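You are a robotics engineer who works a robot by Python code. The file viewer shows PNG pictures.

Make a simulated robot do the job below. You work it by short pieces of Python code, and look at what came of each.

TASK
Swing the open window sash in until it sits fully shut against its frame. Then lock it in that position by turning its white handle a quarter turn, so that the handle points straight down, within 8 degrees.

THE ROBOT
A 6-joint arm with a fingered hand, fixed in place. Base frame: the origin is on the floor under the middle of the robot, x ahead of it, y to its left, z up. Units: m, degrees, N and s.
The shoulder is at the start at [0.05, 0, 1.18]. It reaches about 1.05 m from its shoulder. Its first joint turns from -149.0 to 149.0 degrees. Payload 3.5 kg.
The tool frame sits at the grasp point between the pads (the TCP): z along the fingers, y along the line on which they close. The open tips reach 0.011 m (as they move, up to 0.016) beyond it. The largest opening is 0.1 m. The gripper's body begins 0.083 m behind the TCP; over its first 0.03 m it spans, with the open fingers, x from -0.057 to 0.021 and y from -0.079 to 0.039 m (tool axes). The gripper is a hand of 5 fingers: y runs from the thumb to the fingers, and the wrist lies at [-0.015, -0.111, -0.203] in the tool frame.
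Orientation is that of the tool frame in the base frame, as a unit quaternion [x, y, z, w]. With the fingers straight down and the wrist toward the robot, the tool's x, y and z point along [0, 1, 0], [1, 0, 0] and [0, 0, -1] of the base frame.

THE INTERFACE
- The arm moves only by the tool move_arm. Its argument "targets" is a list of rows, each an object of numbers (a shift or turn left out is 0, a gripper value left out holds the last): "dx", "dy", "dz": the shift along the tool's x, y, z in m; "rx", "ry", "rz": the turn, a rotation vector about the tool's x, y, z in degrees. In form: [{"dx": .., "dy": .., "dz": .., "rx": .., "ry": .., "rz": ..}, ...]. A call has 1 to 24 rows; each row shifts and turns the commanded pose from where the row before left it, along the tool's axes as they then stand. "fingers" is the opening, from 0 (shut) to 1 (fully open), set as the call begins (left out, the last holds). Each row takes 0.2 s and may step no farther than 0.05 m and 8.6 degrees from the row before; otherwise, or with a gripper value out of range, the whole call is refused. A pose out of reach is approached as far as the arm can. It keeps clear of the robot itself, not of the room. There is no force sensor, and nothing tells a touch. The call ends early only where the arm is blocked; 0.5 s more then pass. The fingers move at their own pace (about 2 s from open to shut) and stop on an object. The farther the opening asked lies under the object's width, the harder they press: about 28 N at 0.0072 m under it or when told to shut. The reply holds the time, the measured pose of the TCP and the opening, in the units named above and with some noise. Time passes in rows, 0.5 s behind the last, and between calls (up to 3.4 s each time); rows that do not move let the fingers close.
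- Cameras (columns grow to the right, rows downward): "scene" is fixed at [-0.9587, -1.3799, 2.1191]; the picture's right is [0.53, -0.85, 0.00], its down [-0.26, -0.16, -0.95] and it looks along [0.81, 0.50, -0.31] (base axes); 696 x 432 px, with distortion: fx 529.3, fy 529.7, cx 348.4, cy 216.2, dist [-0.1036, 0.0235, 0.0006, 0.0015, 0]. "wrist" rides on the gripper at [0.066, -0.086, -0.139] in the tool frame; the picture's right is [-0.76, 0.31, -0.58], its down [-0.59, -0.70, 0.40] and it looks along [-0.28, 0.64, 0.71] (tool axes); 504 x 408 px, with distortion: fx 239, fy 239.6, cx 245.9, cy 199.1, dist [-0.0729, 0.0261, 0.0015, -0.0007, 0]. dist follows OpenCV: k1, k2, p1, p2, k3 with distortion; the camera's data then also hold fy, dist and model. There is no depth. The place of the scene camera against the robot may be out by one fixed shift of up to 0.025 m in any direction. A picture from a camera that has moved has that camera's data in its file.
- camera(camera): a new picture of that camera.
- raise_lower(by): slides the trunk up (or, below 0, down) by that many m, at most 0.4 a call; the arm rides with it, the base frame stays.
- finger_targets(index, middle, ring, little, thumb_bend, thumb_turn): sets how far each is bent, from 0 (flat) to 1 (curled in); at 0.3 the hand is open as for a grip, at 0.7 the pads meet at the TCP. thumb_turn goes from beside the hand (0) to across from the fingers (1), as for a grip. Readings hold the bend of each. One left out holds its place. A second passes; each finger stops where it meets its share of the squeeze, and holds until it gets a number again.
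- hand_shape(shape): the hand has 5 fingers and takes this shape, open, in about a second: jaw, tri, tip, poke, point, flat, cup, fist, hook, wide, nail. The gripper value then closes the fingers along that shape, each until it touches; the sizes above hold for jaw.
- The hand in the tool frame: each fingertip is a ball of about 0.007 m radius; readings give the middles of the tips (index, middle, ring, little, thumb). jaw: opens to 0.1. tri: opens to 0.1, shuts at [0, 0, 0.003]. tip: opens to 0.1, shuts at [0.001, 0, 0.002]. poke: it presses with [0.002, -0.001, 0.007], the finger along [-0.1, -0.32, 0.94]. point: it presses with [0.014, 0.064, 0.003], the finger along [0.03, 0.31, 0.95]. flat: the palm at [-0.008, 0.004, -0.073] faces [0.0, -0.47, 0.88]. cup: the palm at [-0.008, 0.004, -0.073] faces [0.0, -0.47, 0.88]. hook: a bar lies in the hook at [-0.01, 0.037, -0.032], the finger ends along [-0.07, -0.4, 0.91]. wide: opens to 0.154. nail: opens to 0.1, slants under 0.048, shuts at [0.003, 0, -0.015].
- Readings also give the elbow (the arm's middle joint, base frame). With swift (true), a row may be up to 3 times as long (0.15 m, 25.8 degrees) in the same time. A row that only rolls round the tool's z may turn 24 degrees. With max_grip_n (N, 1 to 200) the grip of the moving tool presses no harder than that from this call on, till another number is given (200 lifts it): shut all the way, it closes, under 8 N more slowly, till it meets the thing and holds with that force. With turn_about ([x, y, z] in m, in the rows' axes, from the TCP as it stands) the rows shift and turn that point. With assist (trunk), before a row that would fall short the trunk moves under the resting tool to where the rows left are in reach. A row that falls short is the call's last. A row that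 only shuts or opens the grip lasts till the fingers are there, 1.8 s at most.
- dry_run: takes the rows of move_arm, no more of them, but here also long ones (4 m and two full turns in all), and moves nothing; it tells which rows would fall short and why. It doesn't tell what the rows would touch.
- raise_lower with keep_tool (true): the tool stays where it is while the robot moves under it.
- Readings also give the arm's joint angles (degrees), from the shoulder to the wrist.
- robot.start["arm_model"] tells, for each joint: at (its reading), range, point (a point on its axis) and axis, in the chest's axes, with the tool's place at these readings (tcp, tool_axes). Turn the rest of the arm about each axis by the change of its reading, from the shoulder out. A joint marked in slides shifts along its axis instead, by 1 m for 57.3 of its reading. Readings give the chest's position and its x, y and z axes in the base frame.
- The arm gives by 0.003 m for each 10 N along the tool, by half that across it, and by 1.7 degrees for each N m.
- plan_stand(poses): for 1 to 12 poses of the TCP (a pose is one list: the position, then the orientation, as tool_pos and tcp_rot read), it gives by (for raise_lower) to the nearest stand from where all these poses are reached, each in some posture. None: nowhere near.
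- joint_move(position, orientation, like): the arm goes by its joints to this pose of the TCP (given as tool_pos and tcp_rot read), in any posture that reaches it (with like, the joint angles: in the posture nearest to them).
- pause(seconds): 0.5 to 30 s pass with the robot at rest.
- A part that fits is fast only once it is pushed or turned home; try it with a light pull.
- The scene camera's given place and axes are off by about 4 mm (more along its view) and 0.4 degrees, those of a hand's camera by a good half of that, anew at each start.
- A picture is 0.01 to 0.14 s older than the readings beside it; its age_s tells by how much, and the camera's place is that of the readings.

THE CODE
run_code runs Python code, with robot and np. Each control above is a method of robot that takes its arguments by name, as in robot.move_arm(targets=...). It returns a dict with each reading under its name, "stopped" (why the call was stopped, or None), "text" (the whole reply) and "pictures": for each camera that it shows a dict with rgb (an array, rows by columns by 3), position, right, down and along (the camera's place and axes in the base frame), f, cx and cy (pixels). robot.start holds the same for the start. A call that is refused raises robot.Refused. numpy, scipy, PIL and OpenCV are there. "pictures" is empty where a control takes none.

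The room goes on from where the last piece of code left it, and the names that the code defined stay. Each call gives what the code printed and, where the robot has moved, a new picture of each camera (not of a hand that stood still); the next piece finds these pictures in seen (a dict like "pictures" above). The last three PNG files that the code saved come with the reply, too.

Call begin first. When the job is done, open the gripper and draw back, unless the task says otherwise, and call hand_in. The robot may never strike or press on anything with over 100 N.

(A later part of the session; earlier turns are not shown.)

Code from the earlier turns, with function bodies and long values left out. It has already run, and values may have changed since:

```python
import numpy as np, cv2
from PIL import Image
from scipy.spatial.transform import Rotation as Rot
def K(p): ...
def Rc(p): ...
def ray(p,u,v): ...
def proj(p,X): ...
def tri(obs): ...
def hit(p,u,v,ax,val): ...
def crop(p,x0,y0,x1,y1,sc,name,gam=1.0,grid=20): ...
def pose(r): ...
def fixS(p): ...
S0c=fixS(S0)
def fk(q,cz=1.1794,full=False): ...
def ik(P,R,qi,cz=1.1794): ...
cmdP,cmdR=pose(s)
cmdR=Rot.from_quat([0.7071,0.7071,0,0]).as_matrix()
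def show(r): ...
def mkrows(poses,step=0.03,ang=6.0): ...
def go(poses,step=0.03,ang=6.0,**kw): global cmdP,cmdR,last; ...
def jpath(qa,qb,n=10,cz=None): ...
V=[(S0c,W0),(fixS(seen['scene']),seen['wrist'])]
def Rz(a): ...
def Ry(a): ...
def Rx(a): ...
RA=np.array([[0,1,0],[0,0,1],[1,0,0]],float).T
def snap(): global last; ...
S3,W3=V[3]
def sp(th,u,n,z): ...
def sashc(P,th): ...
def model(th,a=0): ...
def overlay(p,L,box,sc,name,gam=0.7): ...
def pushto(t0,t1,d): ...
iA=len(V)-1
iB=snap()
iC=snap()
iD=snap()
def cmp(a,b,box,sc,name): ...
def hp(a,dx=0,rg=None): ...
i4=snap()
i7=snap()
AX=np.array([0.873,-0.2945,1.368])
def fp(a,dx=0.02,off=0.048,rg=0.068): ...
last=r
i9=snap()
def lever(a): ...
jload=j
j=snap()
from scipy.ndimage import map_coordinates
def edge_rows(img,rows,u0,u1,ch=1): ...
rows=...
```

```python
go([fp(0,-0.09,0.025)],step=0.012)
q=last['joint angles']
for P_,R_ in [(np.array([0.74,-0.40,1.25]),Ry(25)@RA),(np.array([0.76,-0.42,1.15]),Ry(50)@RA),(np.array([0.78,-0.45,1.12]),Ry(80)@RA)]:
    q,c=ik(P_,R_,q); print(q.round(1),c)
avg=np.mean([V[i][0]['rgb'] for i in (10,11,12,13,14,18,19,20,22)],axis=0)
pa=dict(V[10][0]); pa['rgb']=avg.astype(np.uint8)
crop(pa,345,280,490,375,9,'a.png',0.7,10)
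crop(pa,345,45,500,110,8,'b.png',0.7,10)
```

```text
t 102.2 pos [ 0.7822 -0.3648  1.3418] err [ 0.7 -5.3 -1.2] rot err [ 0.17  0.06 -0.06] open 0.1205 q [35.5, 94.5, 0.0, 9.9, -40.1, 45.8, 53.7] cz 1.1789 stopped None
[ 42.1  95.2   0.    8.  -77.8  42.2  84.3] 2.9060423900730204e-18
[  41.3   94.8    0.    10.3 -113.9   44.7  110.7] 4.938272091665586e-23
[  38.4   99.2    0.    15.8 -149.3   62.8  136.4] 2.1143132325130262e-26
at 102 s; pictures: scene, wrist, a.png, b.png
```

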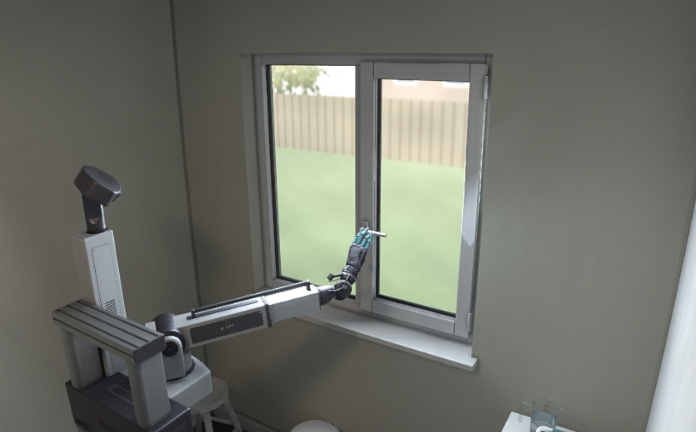

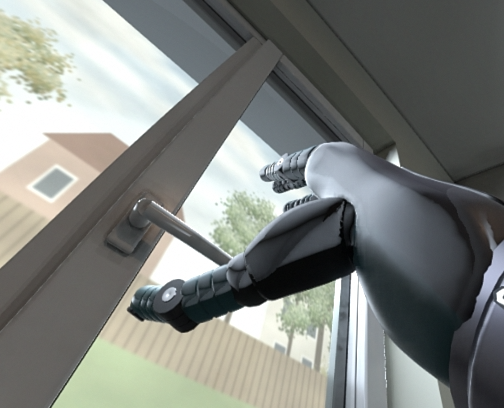

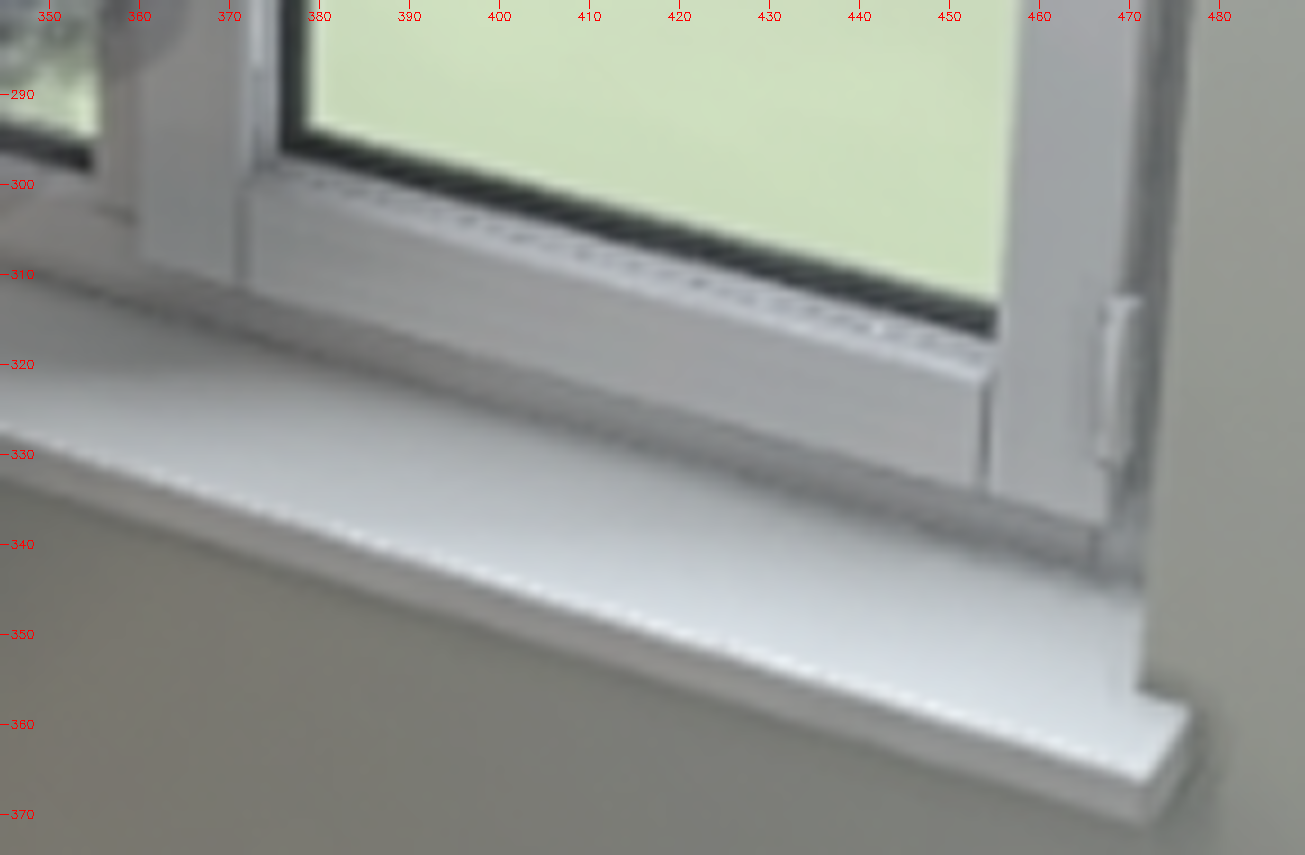

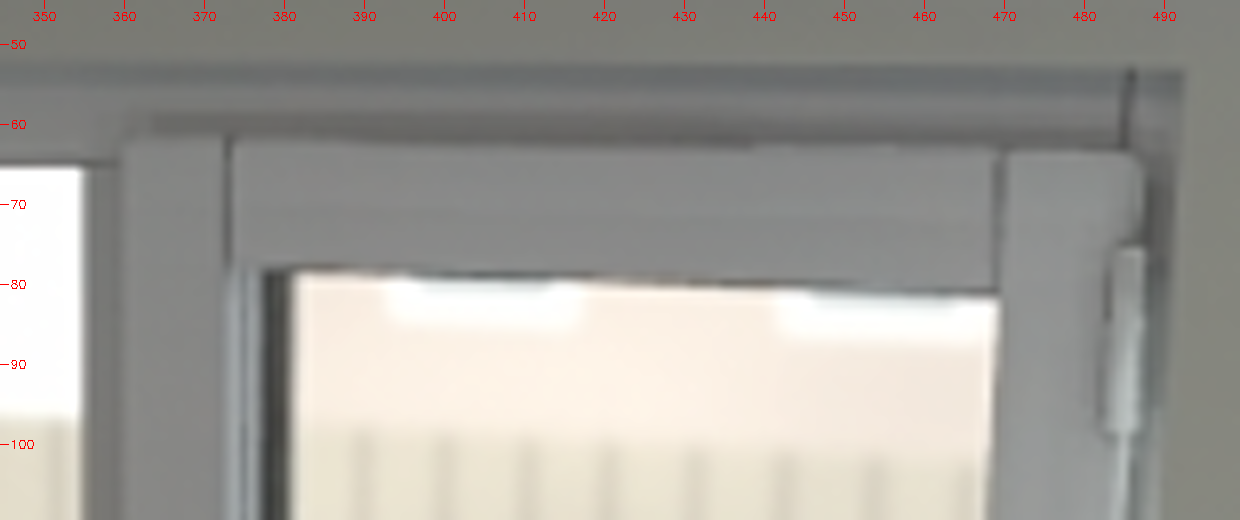

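```python
def fitedge(p,A,B,z,sign=0,w=2.5,img=None):
    g=(p['rgb'] if img is None else img).astype(float).mean(2)
    A=np.array(A,float);B=np.array(B,float);d=B-A;L=np.linalg.norm(d);d/=L;n=np.array([-d[1],d[0]])
    ss=np.arange(-w,w+.01,0.1);pts=[]
    for t_ in np.arange(0,L,1.0):
        c=A+d*t_; xy=c+ss[:,None]*n
        pr=map_coordinates(g,[xy[:,1],xy[:,0]],order=3,prefilter=False); gr=np.gradient(pr)
        gr=np.abs(gr) if sign==0 else gr*sign
        ww=np.clip(gr-0.5*gr.max(),0,None); pts.append(c+n*(ww*ss).sum()/max(ww.sum(),1e-9))
    X=np.array([hit(p,u,v,2,z) for u,v in pts])
    k=np.polyfit(X[:,1],X[:,0],1); res=X[:,0]-np.polyval(k,X[:,1]); ok=np.abs(res)<2*res.std()
    k=np.polyfit(X[ok,1],X[ok,0],1)
    return 'angle %.2f  x(-0.3)=%.4f x(-0.75)=%.4f rms %.1fmm'%(-np.degrees(np.arctan(k[0])),np.polyval(k,-0.3),np.polyval(k,-0.75),res[ok].std()*1000)
print('sash glass edge',fitedge(pa,(381,294.3),(453,312.8),1.03,img=avg,w=2))
print('sash gasket lower',fitedge(pa,(381,298),(453,316.5),1.03,img=avg,w=2))
print('sash bottom',fitedge(pa,(374,312.5),(451,333.3),0.972,img=avg,w=2))
print('sill front',fitedge(pa,(350,329),(468,365.5),0.93,img=avg,w=2))
print('sill front low',fitedge(pa,(350,333.7),(468,370.5),0.905,img=avg,w=2))
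print('fixed pane',fitedge(S0c,(283,276),(339,291),0.975,w=2))
q=np.array(last['joint angles'])
P_,R_=np.array([0.76,-0.42,1.17]),Ry(62)@RA
qt,c=ik(P_,R_,[41,95,0,10,-120,48,115]); print(qt)
go([(np.array([0.74,-0.40,1.28]),Ry(20)@RA),(P_,R_)],step=0.03,ang=6)
k1=snap()
crop(V[k1][1],0,0,504,408,2.6,'a.png',0.6)
```

```text
sash glass edge angle 0.69  x(-0.3)=0.9870 x(-0.75)=0.9924 rms 0.4mm
sash gasket lower angle 0.71  x(-0.3)=0.9529 x(-0.75)=0.9584 rms 0.5mm
sash bottom angle 1.03  x(-0.3)=0.9126 x(-0.75)=0.9207 rms 0.7mm
sill front angle 0.71  x(-0.3)=0.7879 x(-0.75)=0.7934 rms 0.2mm
sill front low angle 0.75  x(-0.3)=0.7913 x(-0.75)=0.7972 rms 0.4mm
fixed pane angle 0.60  x(-0.3)=1.0108 x(-0.75)=1.0155 rms 0.6mm
[  40.0838   99.9143    0.       11.7094 -132.5339   52.3625  126.7648]
t 105.5 pos [ 0.7612 -0.4226  1.1698] err [ 1.2 -2.6 -0.2] rot err [ 0.12  0.08 -0.14] open 0.1205 q [40.1, 99.8, 0.0, 11.9, -132.6, 52.5, 126.8] cz 1.1789 stopped None
t 106.0 pos [ 0.7611 -0.4228  1.1696] err [ 1.1 -2.8 -0.4] rot err [-0.04  0.08 -0.18] open 0.1205 q [40.1, 99.8, 0.0, 11.9, -132.6, 52.3, 126.8] cz 1.1789 stopped None
at 106 s; pictures: scene, wrist, a.png
```

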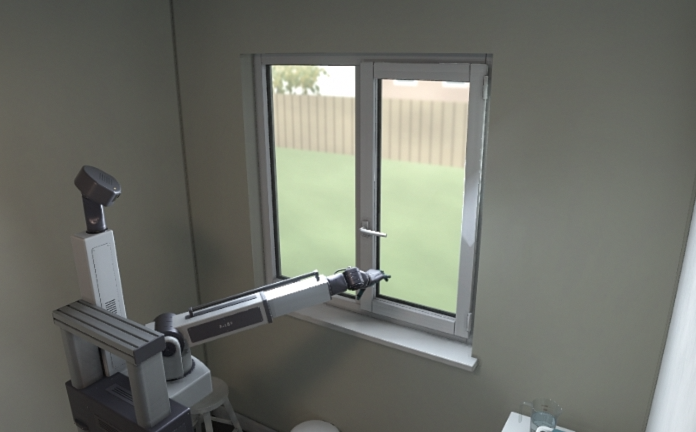

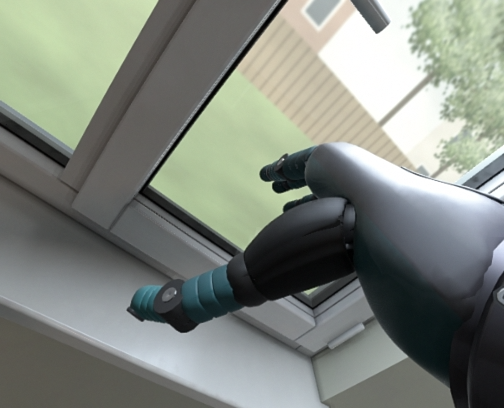

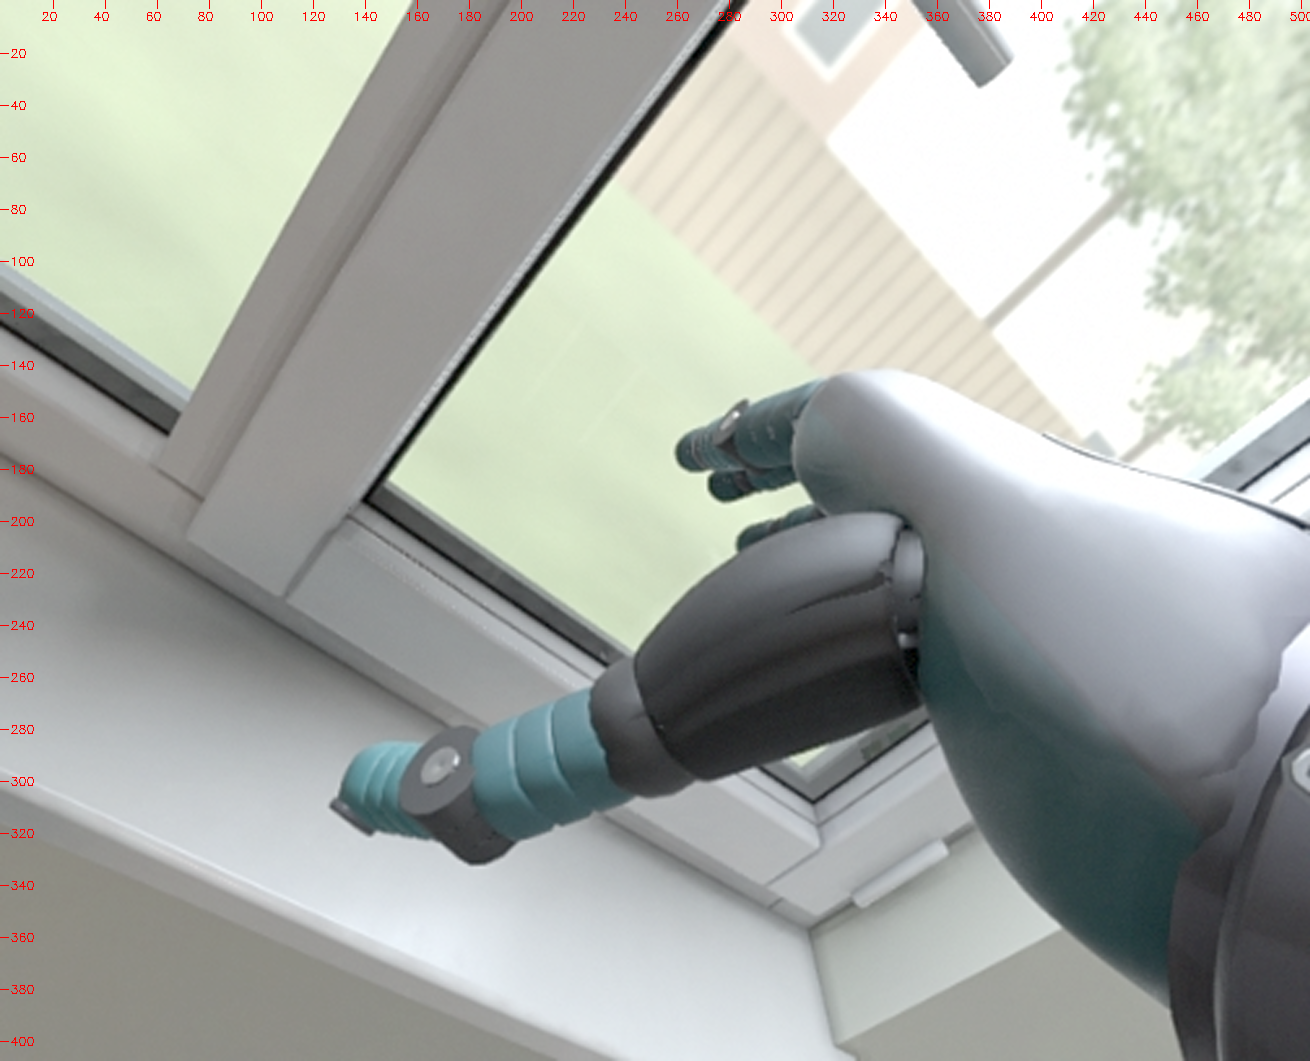

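```python
Wk=V[k1][1]
print('sash gasket',fitedge(Wk,(146,194),(226,254),1.03,w=3,sign=1))
print('fixed gasket',fitedge(Wk,(3,126.5),(60,164),0.975,w=3,sign=1))
print('sill front',fitedge(Wk,(3,305),(200,404),0.93,w=4))
go([(np.array([0.74,-0.40,1.28]),Ry(20)@RA),fp(0,-0.08,0.028,0.083)],step=0.03,ang=6)
r=robot.finger_targets(index=0.2,middle=0.21,ring=0.2,little=0.2); print(r['bend'],r['fingertips'])
go([fp(0,-0.005,0.03,0.083)],step=0.012)
go([fp(0,0.021,0.03,0.083)],step=0.005)
def log(tag=''):
    global last
    rs=[robot.pause(seconds=0.5) for _ in range(2)]; last=rs[-1]
    e=np.mean([np.array(r['tool_pos'])-cmdP for r in rs],0)*1000
    w=np.mean([np.degrees(Rot.from_matrix(pose(r)[1]@cmdR.T).as_rotvec()) for r in rs],0)
    print(tag,'err',e.round(1),'rot',w.round(2),'q',last['joint angles'],'chest',last['chest position'],last['chest axes'][2][:2],'bend',last['bend'][:4],'tips yz',[t_[1:] for t_ in last['fingertips'][:4]])
    return e
log('free')
go([fp(0,0.021,0.047,0.083)],step=0.003)
log('near')
k2=snap()
crop(V[k2][1],120,60,400,310,4,'a.png',0.6)
```

```text
sash gasket angle -0.26  x(-0.3)=0.9536 x(-0.75)=0.9516 rms 0.3mm
fixed gasket angle -0.15  x(-0.3)=0.9735 x(-0.75)=0.9724 rms 0.1mm
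sill front angle -3.56  x(-0.3)=0.7912 x(-0.75)=0.7633 rms 2.1mm
t 108.7 pos [ 0.7951 -0.3794  1.3417] err [ 3.6 -4.9  1.7] rot err [-0.06  0.06 -0.4 ] open 0.1205 q [35.9, 94.4, 0.0, 10.9, -40.3, 46.1, 53.7] cz 1.1789 stopped None
[0.2, 0.21, 0.2, 0.2, 0.05, 0.77] [[0.0082, 0.069, -0.0066], [-0.0106, 0.0721, 0.0003], [-0.0293, 0.0701, -0.006], [-0.0464, 0.06, -0.0255], [0.0423, -0.0616, -0.005]]
t 111.5 pos [ 0.869  -0.377   1.3381] err [ 2.5 -2.5  0.1] rot err [-0.06  0.06 -0.29] open 0.1211 q [32.4, 93.7, 0.0, 14.4, -37.5, 44.4, 49.4] cz 1.1789 stopped None
t 113.9 pos [ 0.8925 -0.378   1.3372] err [-0.  -3.5 -0.8] rot err [-0.11  0.11 -0.23] open 0.1211 q [31.4, 93.6, 0.0, 15.6, -36.7, 44.0, 48.1] cz 1.1789 stopped None
free err [-0.  -3.5 -0.7] rot [-0.06  0.06 -0.23] q [31.4, 93.6, 0.0, 15.6, -36.7, 43.9, 48.1] chest [0.0009, -0.0004, 1.1789] [-0.0004, -0.0002] bend [0.2, 0.21, 0.2, 0.2] tips yz [[0.069, -0.0066], [0.0721, 0.0003], [0.0701, -0.006], [0.06, -0.0255]]
t 116.5 pos [ 0.8932 -0.3765  1.321 ] err [ 0.7 -2.  -0. ] rot err [ 0.06  0.06 -0.4 ] open 0.124 q [31.3, 92.3, 0.0, 15.6, -35.9, 44.9, 47.0] cz 1.179 stopped None
near err [ 0.3 -2.1  1.3] rot [ 0.09  0.03 -0.2 ] q [31.4, 92.4, 0.0, 15.5, -35.8, 44.9, 47.1] chest [-0.0019, -0.0004, 1.1791] [-0.0014, 0.0001] bend [0.2, 0.21, 0.2, 0.2] tips yz [[0.0695, -0.0064], [0.0721, 0.0003], [0.0701, -0.006], [0.06, -0.0255]]
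t 118.0 pos [ 0.8926 -0.3775  1.3227] err [ 0.1 -3.   1.7] rot err [ 0.11  0.   -0.11] open 0.1214 q [31.4, 92.4, 0.0, 15.5, -35.8, 44.9, 47.1] cz 1.179 stopped None
at 118 s; pictures: scene, wrist, a.png
```

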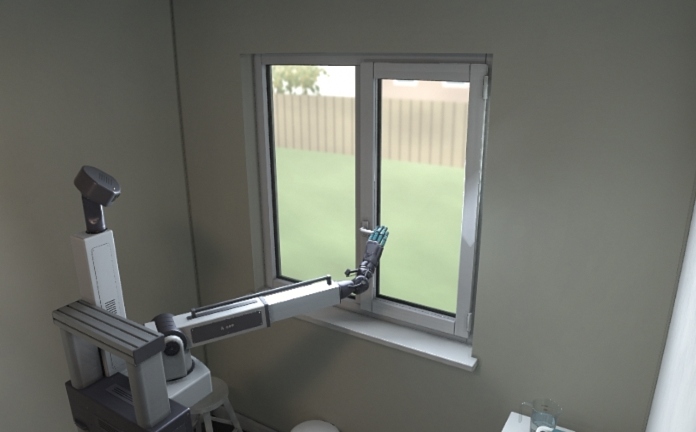

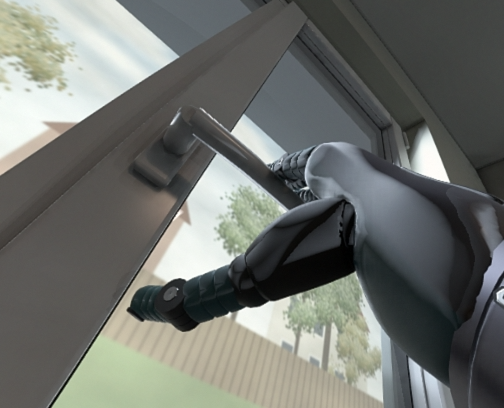

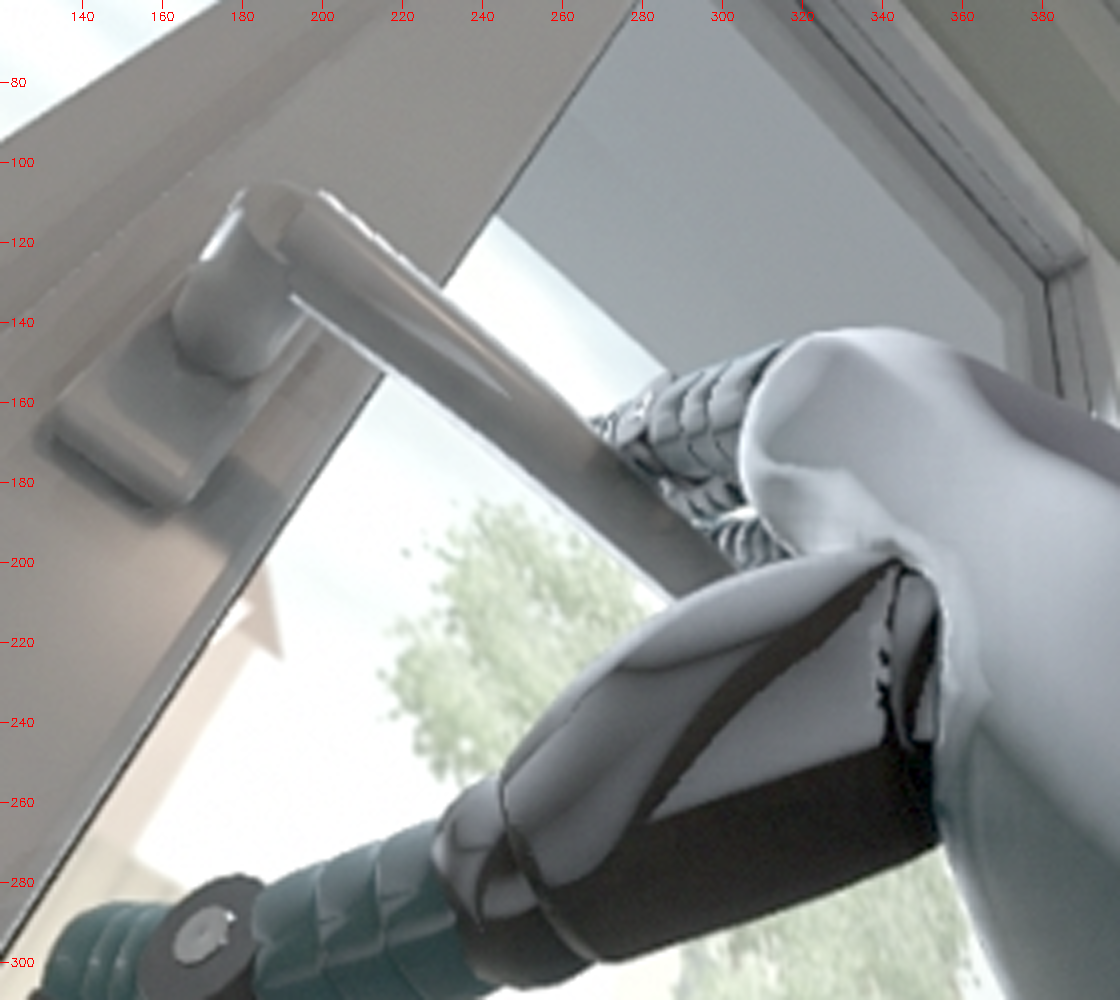

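```python
r=robot.finger_targets(index=0.32,middle=0.32,ring=0.32); print(r['text'])
log('curl'); log('curl')
k3=snap()
cmp(V[k2][1],V[k3][1],(100,40,400,330),3.5,'a.png')
cmp(V[k2][0],V[k3][0],(330,190,430,290),9,'b.png')
```

```text
clock: 119.3
tool_pos: [0.8916, -0.377, 1.3256]
tcp_rot: [0.5, 0.5, 0.498, 0.502]
opening: 0.1164
shape: fingers
bend: [0.23, 0.33, 0.29, 0.2, 0.1, 0.73]
fingertips: [[0.0069, 0.0646, -0.0032], [-0.0113, 0.0539, 0.003], [-0.0286, 0.0602, -0.001], [-0.0464, 0.06, -0.0255], [0.0423, -0.0616, -0.005]]
joint angles: [31.4, 92.6, 0.0, 15.6, -36.3, 44.9, 47.3]
elbow: [0.6049, -0.3389, 1.208]
trunk travel left (down, up): [-0.675, 0.035]
chest position: [-0.0032, 0.0002, 1.1794]
chest axes: [[1.0, -0.0001, 0.0025], [0.0001, 1.0, -0.0002], [-0.0025, 0.0002, 1.0]]
curl err [-1.2 -2.3  4.9] rot [-0.32 -0.09 -0.14] q [31.4, 92.6, 0.0, 15.6, -36.3, 44.9, 47.3] chest [-0.0033, 0.0002, 1.1794] [-0.0026, 0.0002] bend [0.24, 0.31, 0.29, 0.2] tips yz [[0.0643, -0.0042], [0.0557, 0.0017], [0.0602, -0.001], [0.06, -0.0255]]
curl err [-1.1 -2.3  4.8] rot [-0.29 -0.06 -0.23] q [31.4, 92.6, 0.0, 15.6, -36.3, 44.9, 47.3] chest [-0.0033, 0.0002, 1.1794] [-0.0026, 0.0002] bend [0.24, 0.33, 0.29, 0.2] tips yz [[0.0643, -0.0042], [0.0536, 0.0043], [0.0602, -0.001], [0.06, -0.0255]]
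t 121.8 pos [ 0.8915 -0.3767  1.3259] err [-1.  -2.2  4.9] rot err [-0.4  -0.06 -0.17] open 0.1163 q [31.4, 92.6, 0.0, 15.6, -36.3, 44.9, 47.3] cz 1.1794 stopped None
at 122 s; pictures: scene, wrist, a.png, b.png
```

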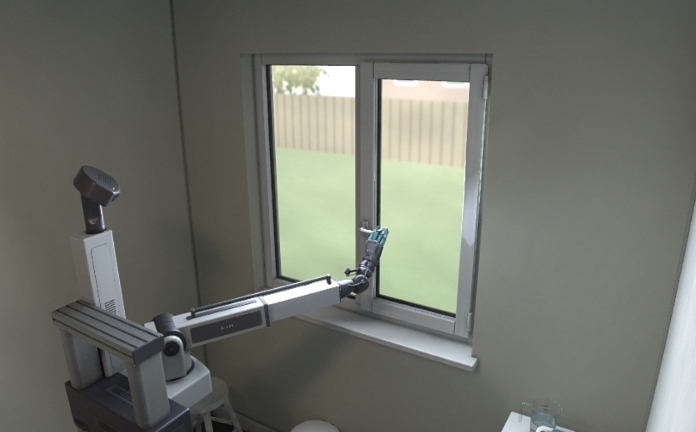

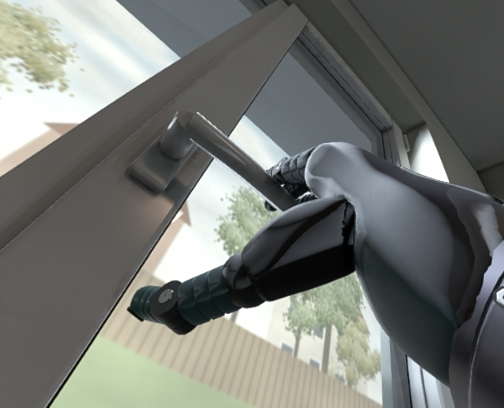

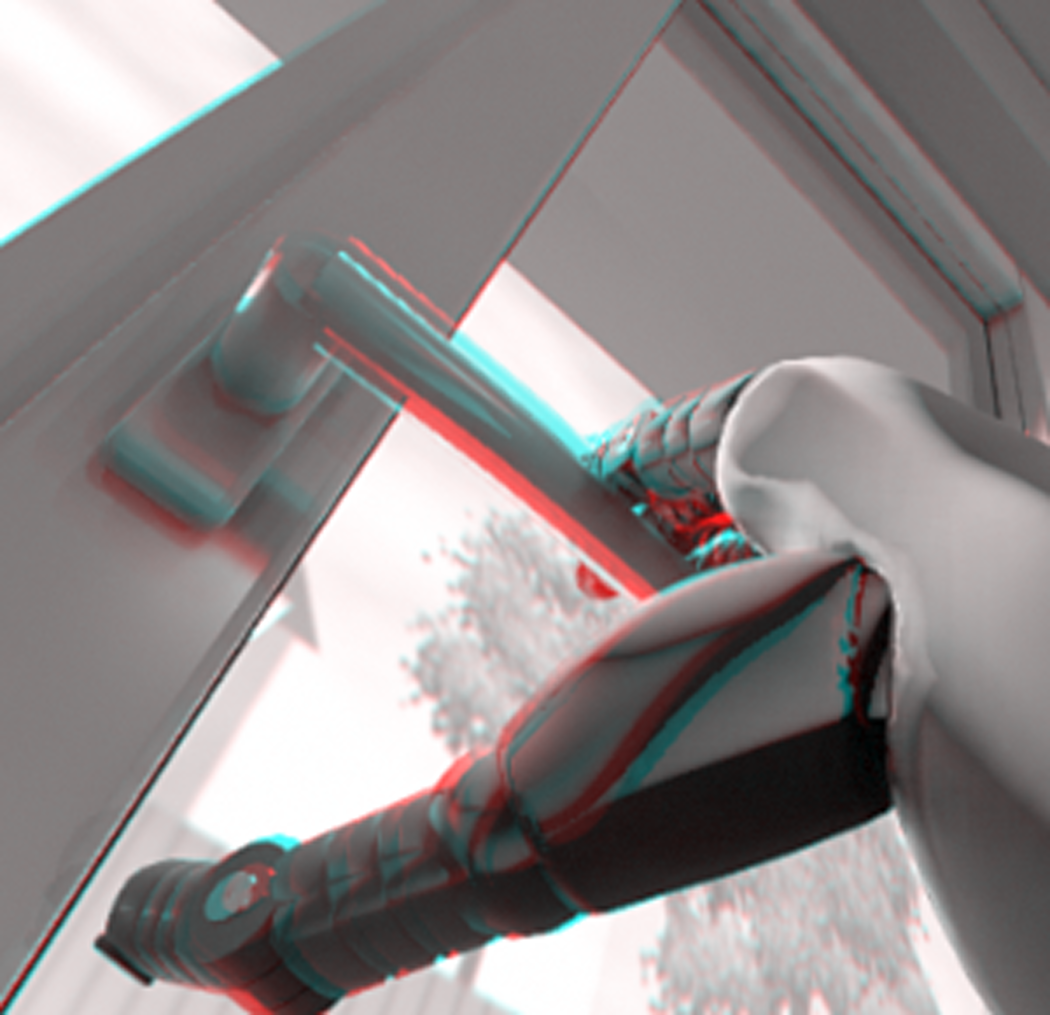

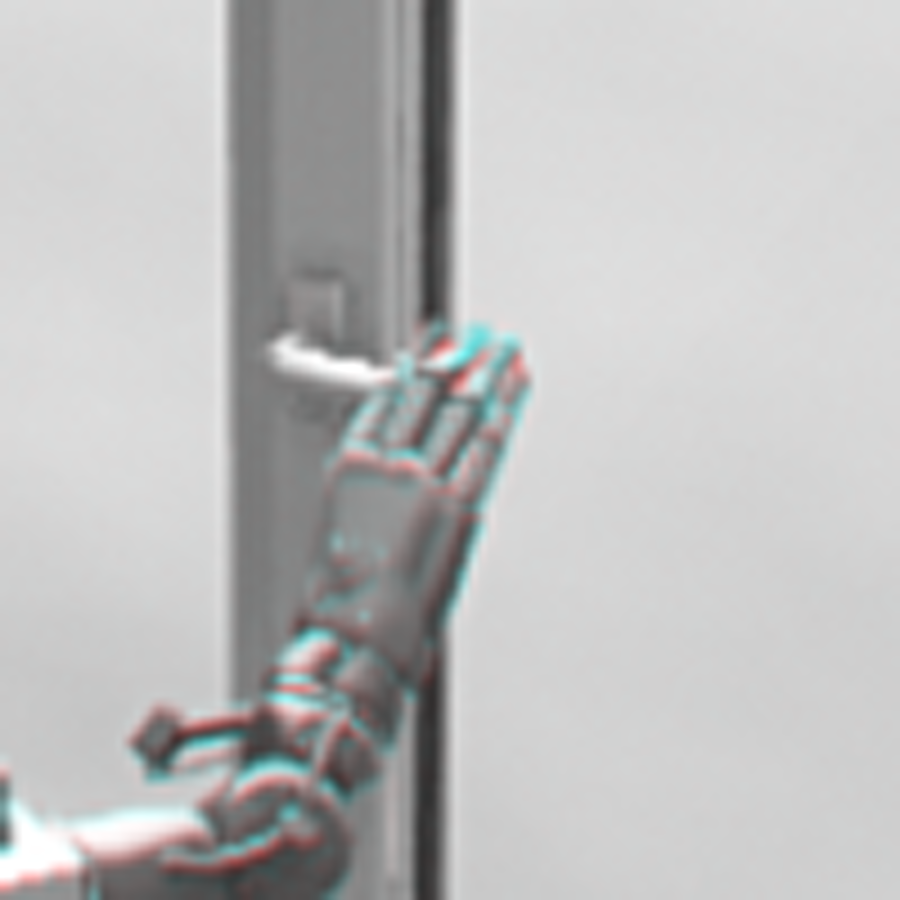

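```python
r=robot.finger_targets(index=0.2,middle=0.2,ring=0.2); log('relaxed')
def edge_prof(img,rows,ufun,w=3):
    g=img.astype(float)[:,:,1]; out=[]
    for v in rows:
        u=int(round(ufun(v))); pr=g[v,u-w+1:u+w+1]; lo=pr.min(); hi=g[v,u+w+1:u+w+4].mean()
        k=pr.argmin(); f=np.clip((pr[k:]-lo)/(hi-lo),-.2,1.3); out.append(u+w+0.5-f.sum())
    return np.array(out)
import matplotlib; matplotlib.use('Agg'); import matplotlib.pyplot as plt
rows=np.arange(105,215)
plt.figure(figsize=(10,6))
for i in list(range(6,15))+list(range(17,len(V))):
    e=edge_prof(V[i][0]['rgb'],rows,lambda v:381-(v-80)*2.3/215)
    g=V[i][0]['rgb'].astype(float)[:,:,1]
    b=[]
    for u in range(400,450):
        v=int(round(294.3+(u-381)*0.257)); pr=g[v-3:v+3,u]; hi=g[v-7:v-4,u].mean(); lo=40
        k=pr.argmin(); b.append(v-3.5+np.clip((pr[:k+1]-pr[k])/(hi-pr[k]),-.2,1.3).sum())
    print(i,round(e.mean(),3),round(np.mean(b),3))
    plt.plot(rows,e,label=str(i))
plt.legend(ncol=3); plt.savefig('a.png')
```

```text
relaxed err [-0.1 -2.5  0.9] rot [ 0.09 -0.03 -0.2 ] q [31.4, 92.4, 0.0, 15.5, -35.8, 44.9, 47.1] chest [-0.0019, -0.0001, 1.1802] [-0.0012, 0.0] bend [0.19, 0.2, 0.2, 0.2] tips yz [[0.0686, -0.0071], [0.0739, -0.0021], [0.0702, -0.0064], [0.06, -0.0255]]
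Traceback (most recent call last):
  File "code37", line 9, in <module>
    import matplotlib; matplotlib.use('Agg'); import matplotlib.pyplot as plt
    ^^^^^^^^^^^^^^^^^
ModuleNotFoundError: No module named 'matplotlib'
at 124 s; pictures: scene, wrist
```

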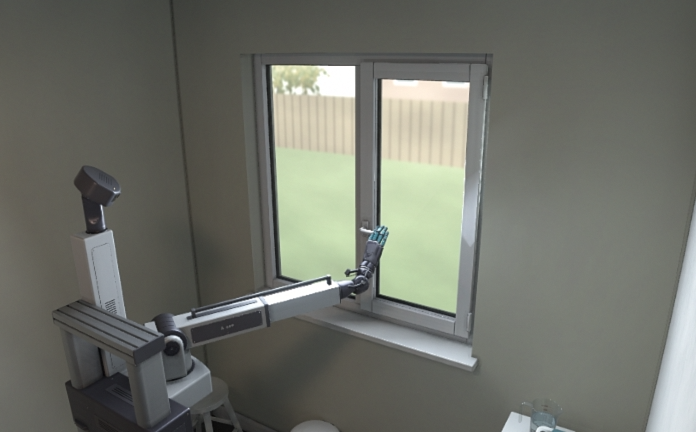

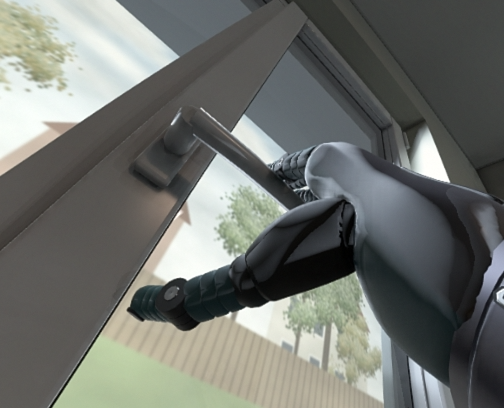

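```python
rows=np.arange(105,215)
for i in list(range(6,15))+list(range(17,len(V))):
    e=edge_prof(V[i][0]['rgb'],rows,lambda v:381-(v-80)*2.3/215)
    g=V[i][0]['rgb'].astype(float)[:,:,1]
    b=[]
    for u in range(400,450):
        v=int(round(294.3+(u-381)*0.257)); pr=g[v-3:v+3,u]; hi=g[v-7:v-4,u].mean(); lo=40
        k=pr.argmin(); b.append(v-3.5+np.clip((pr[:k+1]-pr[k])/(hi-pr[k]),-.2,1.3).sum())
    print(i,round(e.mean(),3),round(np.mean(b),3),e.reshape(11,10).mean(1).round(2))
print(iA,iB,iC,iD,i7,jload,k2,k3)
```

```text
6 380.278 305.474 [380.92 380.82 380.63 380.47 380.39 380.27 380.11 380.01 379.9  379.83 379.72]
7 380.276 305.467 [380.91 380.82 380.63 380.48 380.38 380.27 380.1  380.   379.9  379.83 379.71]
8 380.276 305.471 [380.92 380.81 380.62 380.47 380.37 380.27 380.11 380.   379.9  379.85 379.72]
9 380.275 305.471 [380.93 380.81 380.63 380.47 380.37 380.27 380.11 380.   379.89 379.83 379.71]
10 380.277 305.476 [380.92 380.81 380.64 380.49 380.37 380.26 380.11 380.02 379.89 379.84 379.7 ]
11 380.278 305.48 [380.91 380.81 380.63 380.48 380.38 380.26 380.11 380.02 379.91 379.84 379.7 ]
12 380.276 305.474 [380.92 380.82 380.63 380.47 380.37 380.27 380.09 380.01 379.9  379.84 379.71]
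13 380.275 305.555 [380.92 380.81 380.62 380.48 380.37 380.26 380.11 380.01 379.9  379.84 379.72]
14 380.277 305.469 [380.92 380.81 380.63 380.48 380.38 380.26 380.1  380.01 379.91 379.82 379.72]
17 380.271 305.546 [380.9  380.81 380.62 380.46 380.36 380.26 380.12 380.01 379.9  379.84 379.71]
18 380.276 305.478 [380.92 380.8  380.63 380.47 380.37 380.27 380.11 380.01 379.91 379.84 379.71]
19 380.274 305.48 [380.92 380.81 380.62 380.47 380.37 380.26 380.1  380.   379.9  379.83 379.72]
20 380.277 305.476 [380.91 380.81 380.63 380.47 380.38 380.27 380.11 380.01 379.91 379.84 379.72]
21 380.277 305.474 [380.92 380.8  380.63 380.47 380.38 380.26 380.11 380.01 379.9  379.83 379.72]
22 380.269 305.538 [380.92 380.79 380.62 380.46 380.36 380.25 380.1  380.02 379.9  379.83 379.71]
23 380.273 305.561 [380.91 380.81 380.63 380.46 380.37 380.26 380.11 380.02 379.9  379.84 379.71]
24 380.276 305.466 [380.92 380.81 380.63 380.47 380.38 380.27 380.1  380.01 379.9  379.84 379.72]
25 380.28 305.469 [380.92 380.81 380.62 380.47 380.37 380.27 380.11 380.02 379.91 379.84 379.73]
7 8 9 10 17 21 24 25
at 124 s; pictures: none, as the robot has not moved
```

```python
def cmpq(tag,Pc,Rc_,qm,Pm,ch,tilt):
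    qi,c=ik(Pc,Rc_,qm); Pf,Rf=fk(qm)
    print(tag,'dq',(np.array(qm)-qi).round(2),'fk-cmd',((Pf-Pc)*1000).round(1),np.degrees(Rot.from_matrix(Rf@Rc_.T).as_rotvec()).round(2),'meas-fk',((np.array(Pm)-Pf)*1000).round(1))
cmpq('free  ',*fp(0,0.018,0.03),[30.7,93.6,0,15.1,-36.0,43.7,47.5],[0.8902,-0.363,1.3379],0,0)
cmpq('touch ',*fp(0,0.02,0.048),[30.5,92.2,0,15.0,-35.0,44.7,46.2],[0.8904,-0.3627,1.321],0,0)
cmpq('load  ',*fp(12,0.021),[28.2,91.5,0,14.2,-24.8,39.35,45.6],[0.8873,-0.3514,1.3171],0,0)
cmpq('free2 ',*fp(0,0.021,0.03,0.083),[31.4,93.6,0,15.6,-36.7,43.9,48.1],[0.8925,-0.378,1.3372],0,0)
cmpq('near  ',*fp(0,0.021,0.047,0.083),[31.4,92.4,0,15.5,-35.8,44.9,47.1],[0.8926,-0.3772,1.322],0,0)
cmpq('curl  ',*fp(0,0.021,0.047,0.083),[31.4,92.6,0,15.6,-36.3,44.9,47.3],[0.8915,-0.3767,1.3259],0,0)
cmpq('push0 ',sp(0.6,0.495,-0.006,1.27),Rz(0.6)@RA,[25.6,88.4,0,13.7,-29.5,45.7,38.2],[0.9021,-0.2933,1.2705],0,0)
cmpq('push1 ',sp(-0.4,0.495,-0.006,1.27),Rz(-0.4)@RA,[25.3,88.3,0,13.8,-28.9,44.8,37.0],[0.9,-0.2935,1.2708],0,0)
# lever angle seen in wrist pictures
for i in (i9,jload,k2,k3):
    overlay(V[i][1],lever(0),(120,80,340,250),3,'t%d.png'%i,0.6)
ims=[np.array(Image.open('t%d.png'%i)) for i in (i9,jload,k2,k3)]
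Image.fromarray(np.vstack([np.hstack(ims[:2]),np.hstack(ims[2:])])).save('a.png')
import os
for i in (i9,jload,k2,k3): os.remove('t%d.png'%i)
```

```text
free   dq [ 0.25 -0.1   0.    0.26  0.03  0.21  0.21] fk-cmd [ 2.1 -5.5 -0.7] [ 0.15 -0.07 -0.01] meas-fk [-1.4  2.   0.6]
touch  dq [ 0.13 -0.1   0.    0.11  0.13  0.11  0.17] fk-cmd [ 0.7 -2.8 -0.9] [ 0.25 -0.06  0.04] meas-fk [-1.8 -0.4  1.9]
load   dq [ 0.26  0.24  0.    0.26 -0.05  0.29 -0.47] fk-cmd [ 1.6 -5.2  4.6] [-0.66 -0.36 -0.42] meas-fk [-6.8  1.8  5.6]
free2  dq [ 0.08 -0.05  0.    0.17 -0.02 -0.15 -0.17] fk-cmd [ 2.4 -3.3 -1. ] [-0.06  0.15 -0.27] meas-fk [-2.4 -0.2  0.2]
near   dq [ 0.08  0.05  0.    0.12  0.1  -0.2  -0.07] fk-cmd [ 1.4 -3.   0.6] [ 0.09  0.04 -0.23] meas-fk [-1.3  0.3  0.4]
curl   dq [ 0.08  0.25  0.    0.22 -0.4  -0.2   0.13] fk-cmd [ 2.9 -2.7  2.9] [-0.28  0.13 -0.14] meas-fk [-3.9  0.5  2. ]
push0  dq [ 0.23  0.03  0.    0.2  -0.15  0.14  0.39] fk-cmd [ 1.8 -4.1  0.5] [ 0.11 -0.07  0.07] meas-fk [ 0.5  0.8 -0. ]
push1  dq [ 0.48 -0.08  0.   -0.05 -0.94 -0.01  1.09] fk-cmd [-2.4 -4.5 -2.7] [0.06 0.48 0.2 ] meas-fk [-6.   1.   3.5]
at 124 s; pictures: a.png
```

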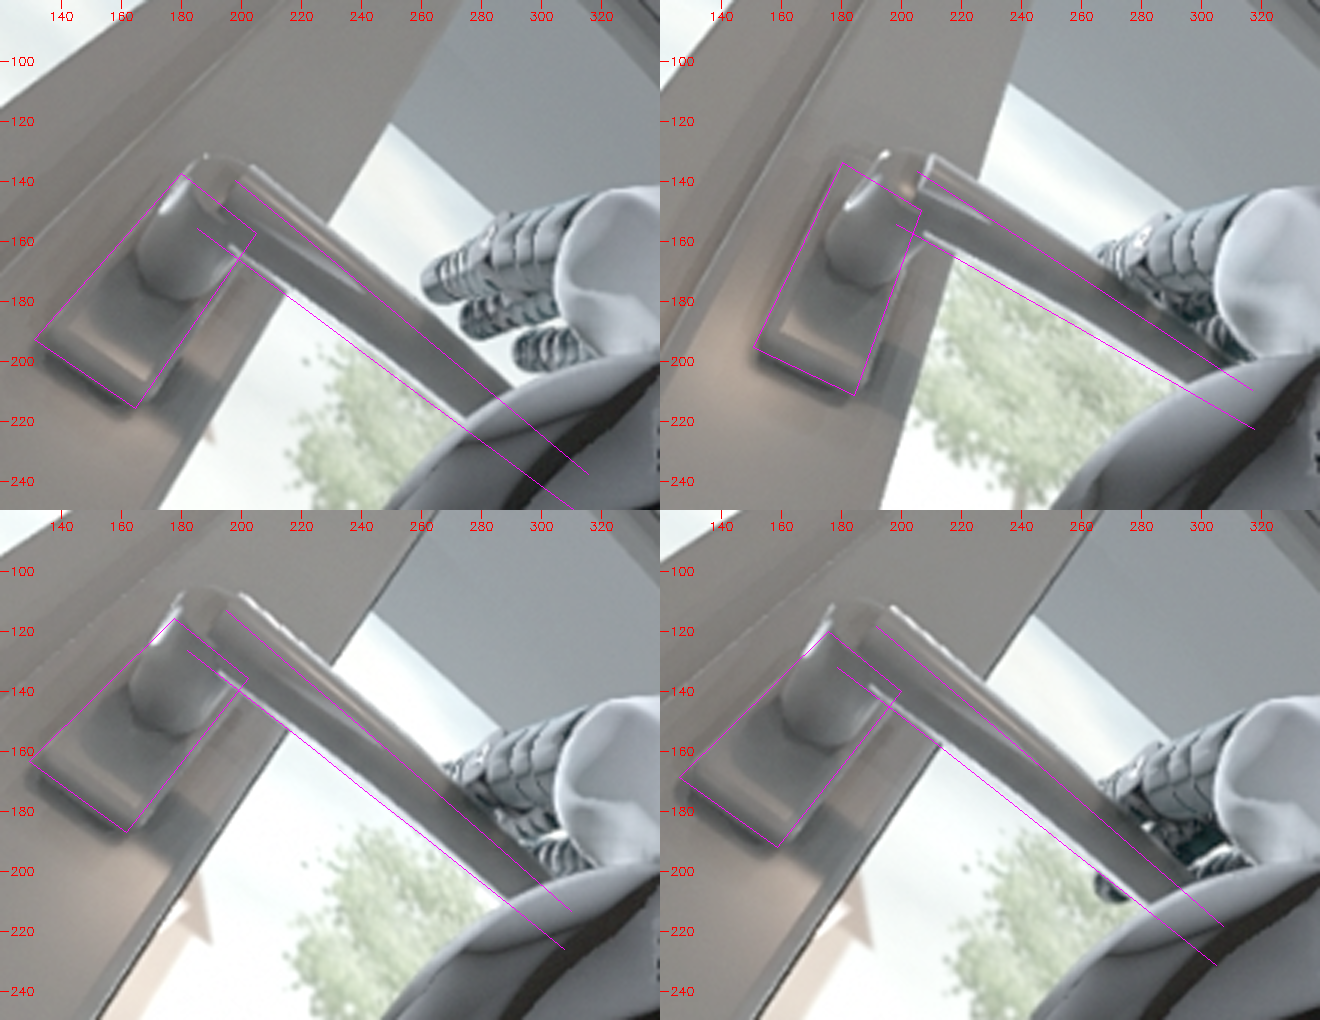

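```python
def sashpos(p):
    e=edge_prof(p['rgb'],np.arange(105,215),lambda v:381-(v-80)*2.3/215)
    return round((e.mean()-380.276)/0.112,2)
def head(p,ref):
    a=ref['rgb'][160:300,60:130].astype(np.float32).mean(2); b=p['rgb'][160:300,60:130].astype(np.float32).mean(2)
    M=np.eye(2,3,dtype=np.float32); m=np.zeros(a.shape,np.uint8); m[3:75,8:66]=1
    cc,M=cv2.findTransformECC(a,b,M,cv2.MOTION_TRANSLATION,(3,100,1e-6),m,3); return M[:,2].round(2)
for n,i in (('t0.6',6),('iA',iA),('iB',iB),('iC',iC),('i7',i7),('i9',i9),('load',jload),('k2',k2),('k3',k3)): print(n,head(V[i][0],V[iC][0]))
def gauge(tag=''):
    r=last; Pf,Rf=fk(r['joint angles']); sc=robot.camera(camera='scene')['pictures']['scene']
    print('   ',tag,'joint give',((Pf-cmdP)*1000).round(1),'head',head(sc,V[iC][0]),'sash mm',sashpos(sc),'bend',r['bend'][:5])
    return sc
go([fp(0,0.02,0.03,0.083)],step=0.006)
go([fp(0,-0.07,0.03,0.083)],step=0.012)
go([(np.array([0.80,-0.33,1.27]),RA)],step=0.02)
r=robot.hand_shape(shape='jaw')
go([(np.array([0.82,-0.29,1.27]),RA)]*1,step=0.006,fingers=0.05)
go([(np.array([0.89,-0.29,1.27]),RA)],step=0.01); gauge('free')
for x in (0.900,0.906,0.910,0.914,0.918):
    go([(np.array([x,-0.29,1.27]),RA)],step=0.002); gauge(str(x))
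    if last['stopped']: break
```

```text
t0.6 [-0.08  0.05]
iA [-0.57  0.2 ]
iB [-1.21  0.42]
iC [-0. -0.]
i7 [-0.58  0.2 ]
i9 [ 0.05 -0.02]
load [-1.71  0.2 ]
k2 [-0.37  0.15]
k3 [-1.05  0.32]
t 125.1 pos [ 0.894  -0.3764  1.3379] err [ 2.5 -1.9 -0.1] rot err [-0.17  0.17 -0.29] open 0.1158 q [31.4, 93.6, 0.0, 15.6, -36.7, 43.9, 48.1] cz 1.1798 stopped None
t 127.2 pos [ 0.803  -0.3773  1.336 ] err [ 1.5 -2.8 -2. ] rot err [-0.    0.   -0.23] open 0.1159 q [35.4, 93.9, 0.0, 11.3, -39.7, 46.1, 52.8] cz 1.1798 stopped None
t 128.6 pos [ 0.8022 -0.3323  1.2703] err [ 2.2 -2.3  0.3] rot err [-0.11 -0.   -0.34] open 0.1159 q [32.3, 88.2, 0.0, 9.7, -34.2, 48.9, 44.6] cz 1.1798 stopped None
t 131.6 pos [ 0.8231 -0.2925  1.2716] err [ 3.1 -2.5  1.6] rot err [-0.06  0.06 -0.17] open 0.0073 q [28.3, 88.2, 0.0, 9.6, -31.2, 46.6, 40.2] cz 1.1798 stopped None
t 133.4 pos [ 0.8905 -0.2934  1.2696] err [ 0.5 -3.4 -0.4] rot err [-0.06  0.06 -0.29] open 0.0052 q [25.7, 88.2, 0.0, 13.0, -29.0, 45.4, 37.1] cz 1.1798 stopped None
    free joint give [ 0.6 -2.8 -2.3] head [ 0.02 -0.03] sash mm -0.01 bend [0.68, 0.68, 0.68, 0.67, 0.68]
t 134.7 pos [ 0.9014 -0.2934  1.2713] err [ 1.4 -3.4  1.3] rot err [-0.11  0.11 -0.23] open 0.0053 q [25.4, 88.4, 0.0, 13.6, -28.7, 45.0, 36.8] cz 1.1798 stopped None
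    0.9 joint give [ 1.8 -4.4 -0.2] head [-0.08  0.03] sash mm 0.04 bend [0.68, 0.68, 0.68, 0.67, 0.68]
t 135.7 pos [ 0.9015 -0.2938  1.2716] err [-4.5 -3.8  1.6] rot err [-0.11  0.34 -0.23] open 0.0054 q [25.3, 88.4, 0.0, 13.7, -29.0, 44.8, 37.0] cz 1.1796 stopped None
    0.906 joint give [-1.6 -3.5 -1.3] head [-0.59  0.23] sash mm -0.04 bend [0.68, 0.68, 0.68, 0.67, 0.68]
t 136.6 pos [ 0.9022 -0.294   1.2713] err [-7.8 -4.   1.3] rot err [-0.    0.46 -0.23] open 0.006 q [25.4, 88.3, 0.0, 13.8, -29.2, 44.8, 37.3] cz 1.1803 stopped None
    0.91 joint give [-4.3 -5.3 -3.2] head [-1.26  0.46] sash mm -0.0 bend [0.68, 0.69, 0.68, 0.67, 0.67]
t 137.3 pos [ 0.9018 -0.2937  1.2716] err [-12.2  -3.7   1.6] rot err [ 0.    0.57 -0.11] open 0.0042 q [25.3, 88.3, 0.0, 13.9, -29.2, 44.7, 37.3] cz 1.1794 stopped None
    0.914 joint give [-6.  -4.7 -3.5] head [-1.73  0.37] sash mm 0.04 bend [0.68, 0.69, 0.68, 0.67, 0.68]
t 138.1 pos [ 0.9009 -0.2938  1.2714] err [-17.1  -3.8   1.4] rot err [ 0.06  0.63 -0.06] open 0.0054 q [25.2, 88.3, 0.0, 13.9, -29.3, 44.5, 37.3] cz 1.1792 stopped None
    0.918 joint give [-9.1 -3.6 -4.2] head [-2.09  0.76] sash mm 0.02 bend [0.68, 0.69, 0.68, 0.67, 0.67]
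at 138 s; pictures: scene, wrist
```

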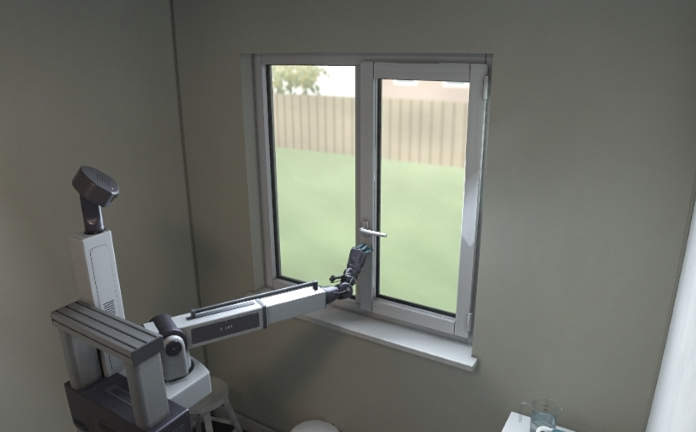

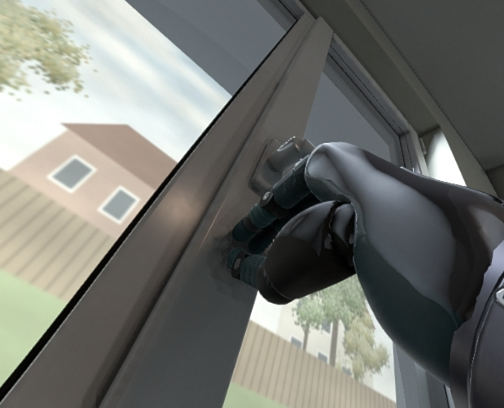

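```python
go([(np.array([0.893,-0.29,1.27]),RA)],step=0.003)
go([(np.array([0.79,-0.29,1.27]),RA)],step=0.02)
go([fp(0,-0.08,0.028,0.085)],step=0.02,fingers=1.0)
robot.pause(seconds=1.0)
r=robot.finger_targets(index=0.2,middle=0.215,ring=0.2,little=0.2,thumb_bend=0.2,thumb_turn=0.72); r=robot.pause(seconds=1.5); print(r['bend'],r['fingertips'])
go([fp(0,-0.005,0.03,0.085)],step=0.012)
go([fp(0,0.021,0.03,0.085)],step=0.005); gauge('free')
go([fp(0,0.021,0.046,0.085)],step=0.003); gauge('near')
kn=snap()
for off,dx in ((0.050,0.023),(0.054,0.026),(0.058,0.029)):
    go([fp(0,dx,off,0.085)],step=0.002); gauge(str(off)); print('      ',last['fingertips'][:3])
    if last['stopped']: break
k4=snap()
overlay(V[k4][1],lever(0),(100,50,380,290),4,'a.png',0.6)
cmp(V[kn][0],V[k4][0],(330,190,430,290),9,'b.png')
```

```text
t 140.2 pos [ 0.8933 -0.2931  1.2696] err [ 0.3 -3.1 -0.4] rot err [-0.06  0.06 -0.17] open 0.0062 q [25.5, 88.3, 0.0, 13.2, -28.8, 45.2, 36.9] cz 1.1798 stopped None
t 141.9 pos [ 0.7899 -0.2925  1.2713] err [-0.1 -2.5  1.3] rot err [-0.    0.   -0.46] open 0.0052 q [29.7, 88.2, 0.0, 8.0, -32.4, 47.4, 41.9] cz 1.1798 stopped None
t 143.6 pos [ 0.7936 -0.38    1.34  ] err [ 2.1 -3.5  0. ] rot err [ 0.    0.11 -0.34] open 0.0995 q [36.0, 94.2, 0.0, 10.9, -40.4, 46.3, 53.8] cz 1.1798 stopped None
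[0.21, 0.21, 0.2, 0.2, 0.07, 0.76] [[0.0088, 0.0689, -0.0076], [-0.0106, 0.0719, -0.0002], [-0.0293, 0.0711, -0.0073], [-0.0469, 0.061, -0.0264], [0.0435, -0.063, -0.005]]
t 149.0 pos [ 0.8673 -0.3793  1.3387] err [ 0.8 -2.8  0.7] rot err [-0.06  0.06 -0.29] open 0.1215 q [32.6, 93.7, 0.0, 14.4, -37.6, 44.5, 49.5] cz 1.1798 stopped None
t 150.6 pos [ 0.8927 -0.3797  1.339 ] err [ 0.2 -3.2  1. ] rot err [-0.06  0.06 -0.4 ] open 0.1215 q [31.6, 93.7, 0.0, 15.6, -36.8, 44.0, 48.3] cz 1.1798 stopped None
    free joint give [ 0.7 -3.5  0.7] head [ 0.08 -0.04] sash mm -0.02 bend [0.21, 0.21, 0.2, 0.2, 0.07]
t 152.3 pos [ 0.8937 -0.379   1.3217] err [ 1.2 -2.5 -0.3] rot err [-0.06  0.17 -0.17] open 0.1233 q [31.5, 92.4, 0.0, 15.6, -36.0, 45.0, 47.2] cz 1.1798 stopped None
    near joint give [ 2.2 -2.7 -0.5] head [-0.05  0.02] sash mm -0.01 bend [0.19, 0.21, 0.2, 0.2, 0.07]
t 152.8 pos [ 0.8908 -0.3788  1.3248] err [-1.7 -2.3  2.8] rot err [ 0.06  0.06 -0.17] open 0.1202 q [31.5, 92.5, 0.0, 15.6, -36.0, 45.0, 47.3] cz 1.1796 stopped None
t 153.9 pos [ 0.8923 -0.3779  1.3212] err [-2.2 -1.4  3.2] rot err [-0.23 -0.23 -0.23] open 0.1225 q [31.5, 92.2, 0.0, 15.6, -35.8, 45.2, 46.9] cz 1.1797 stopped None
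    0.05 joint give [ 0.2 -2.8  1.2] head [-0.48  0.12] sash mm -0.04 bend [0.19, 0.21, 0.2, 0.2, 0.07]
       [[0.0073, 0.0706, -0.0073], [-0.0106, 0.0719, -0.0002], [-0.0291, 0.0701, -0.0059]]
t 155.0 pos [ 0.8936 -0.3789  1.3202] err [-3.9 -2.4  6.2] rot err [ 0.06 -0.4   0.17] open 0.1247 q [31.5, 92.0, 0.0, 15.8, -35.5, 45.7, 46.9] cz 1.1797 stopped None
    0.054 joint give [-0.5 -3.9  3.8] head [-0.84  0.29] sash mm -0.01 bend [0.17, 0.21, 0.18, 0.2, 0.08]
       [[0.0076, 0.0718, -0.0083], [-0.0106, 0.0719, -0.0002], [-0.0289, 0.0726, -0.0073]]
t 156.1 pos [ 0.8942 -0.3786  1.3188] err [-6.3 -2.1  8.8] rot err [-0.17 -0.75 -0.06] open 0.1265 q [31.4, 91.7, 0.0, 16.0, -35.1, 46.1, 46.2] cz 1.18 stopped None
    0.058 joint give [-0.1 -4.5  4.7] head [-1.45  0.44] sash mm 0.03 bend [0.16, 0.21, 0.17, 0.2, 0.08]
       [[0.0071, 0.074, -0.0096], [-0.0106, 0.0719, -0.0002], [-0.0285, 0.0738, -0.0078]]
t 156.6 pos [ 0.8943 -0.3785  1.3193] err [-6.2 -2.   9.3] rot err [-0.29 -0.75 -0.17] open 0.1254 q [31.3, 91.7, 0.0, 16.0, -35.0, 46.0, 46.0] cz 1.18 stopped None
at 157 s; pictures: scene, wrist, a.png, b.png
```

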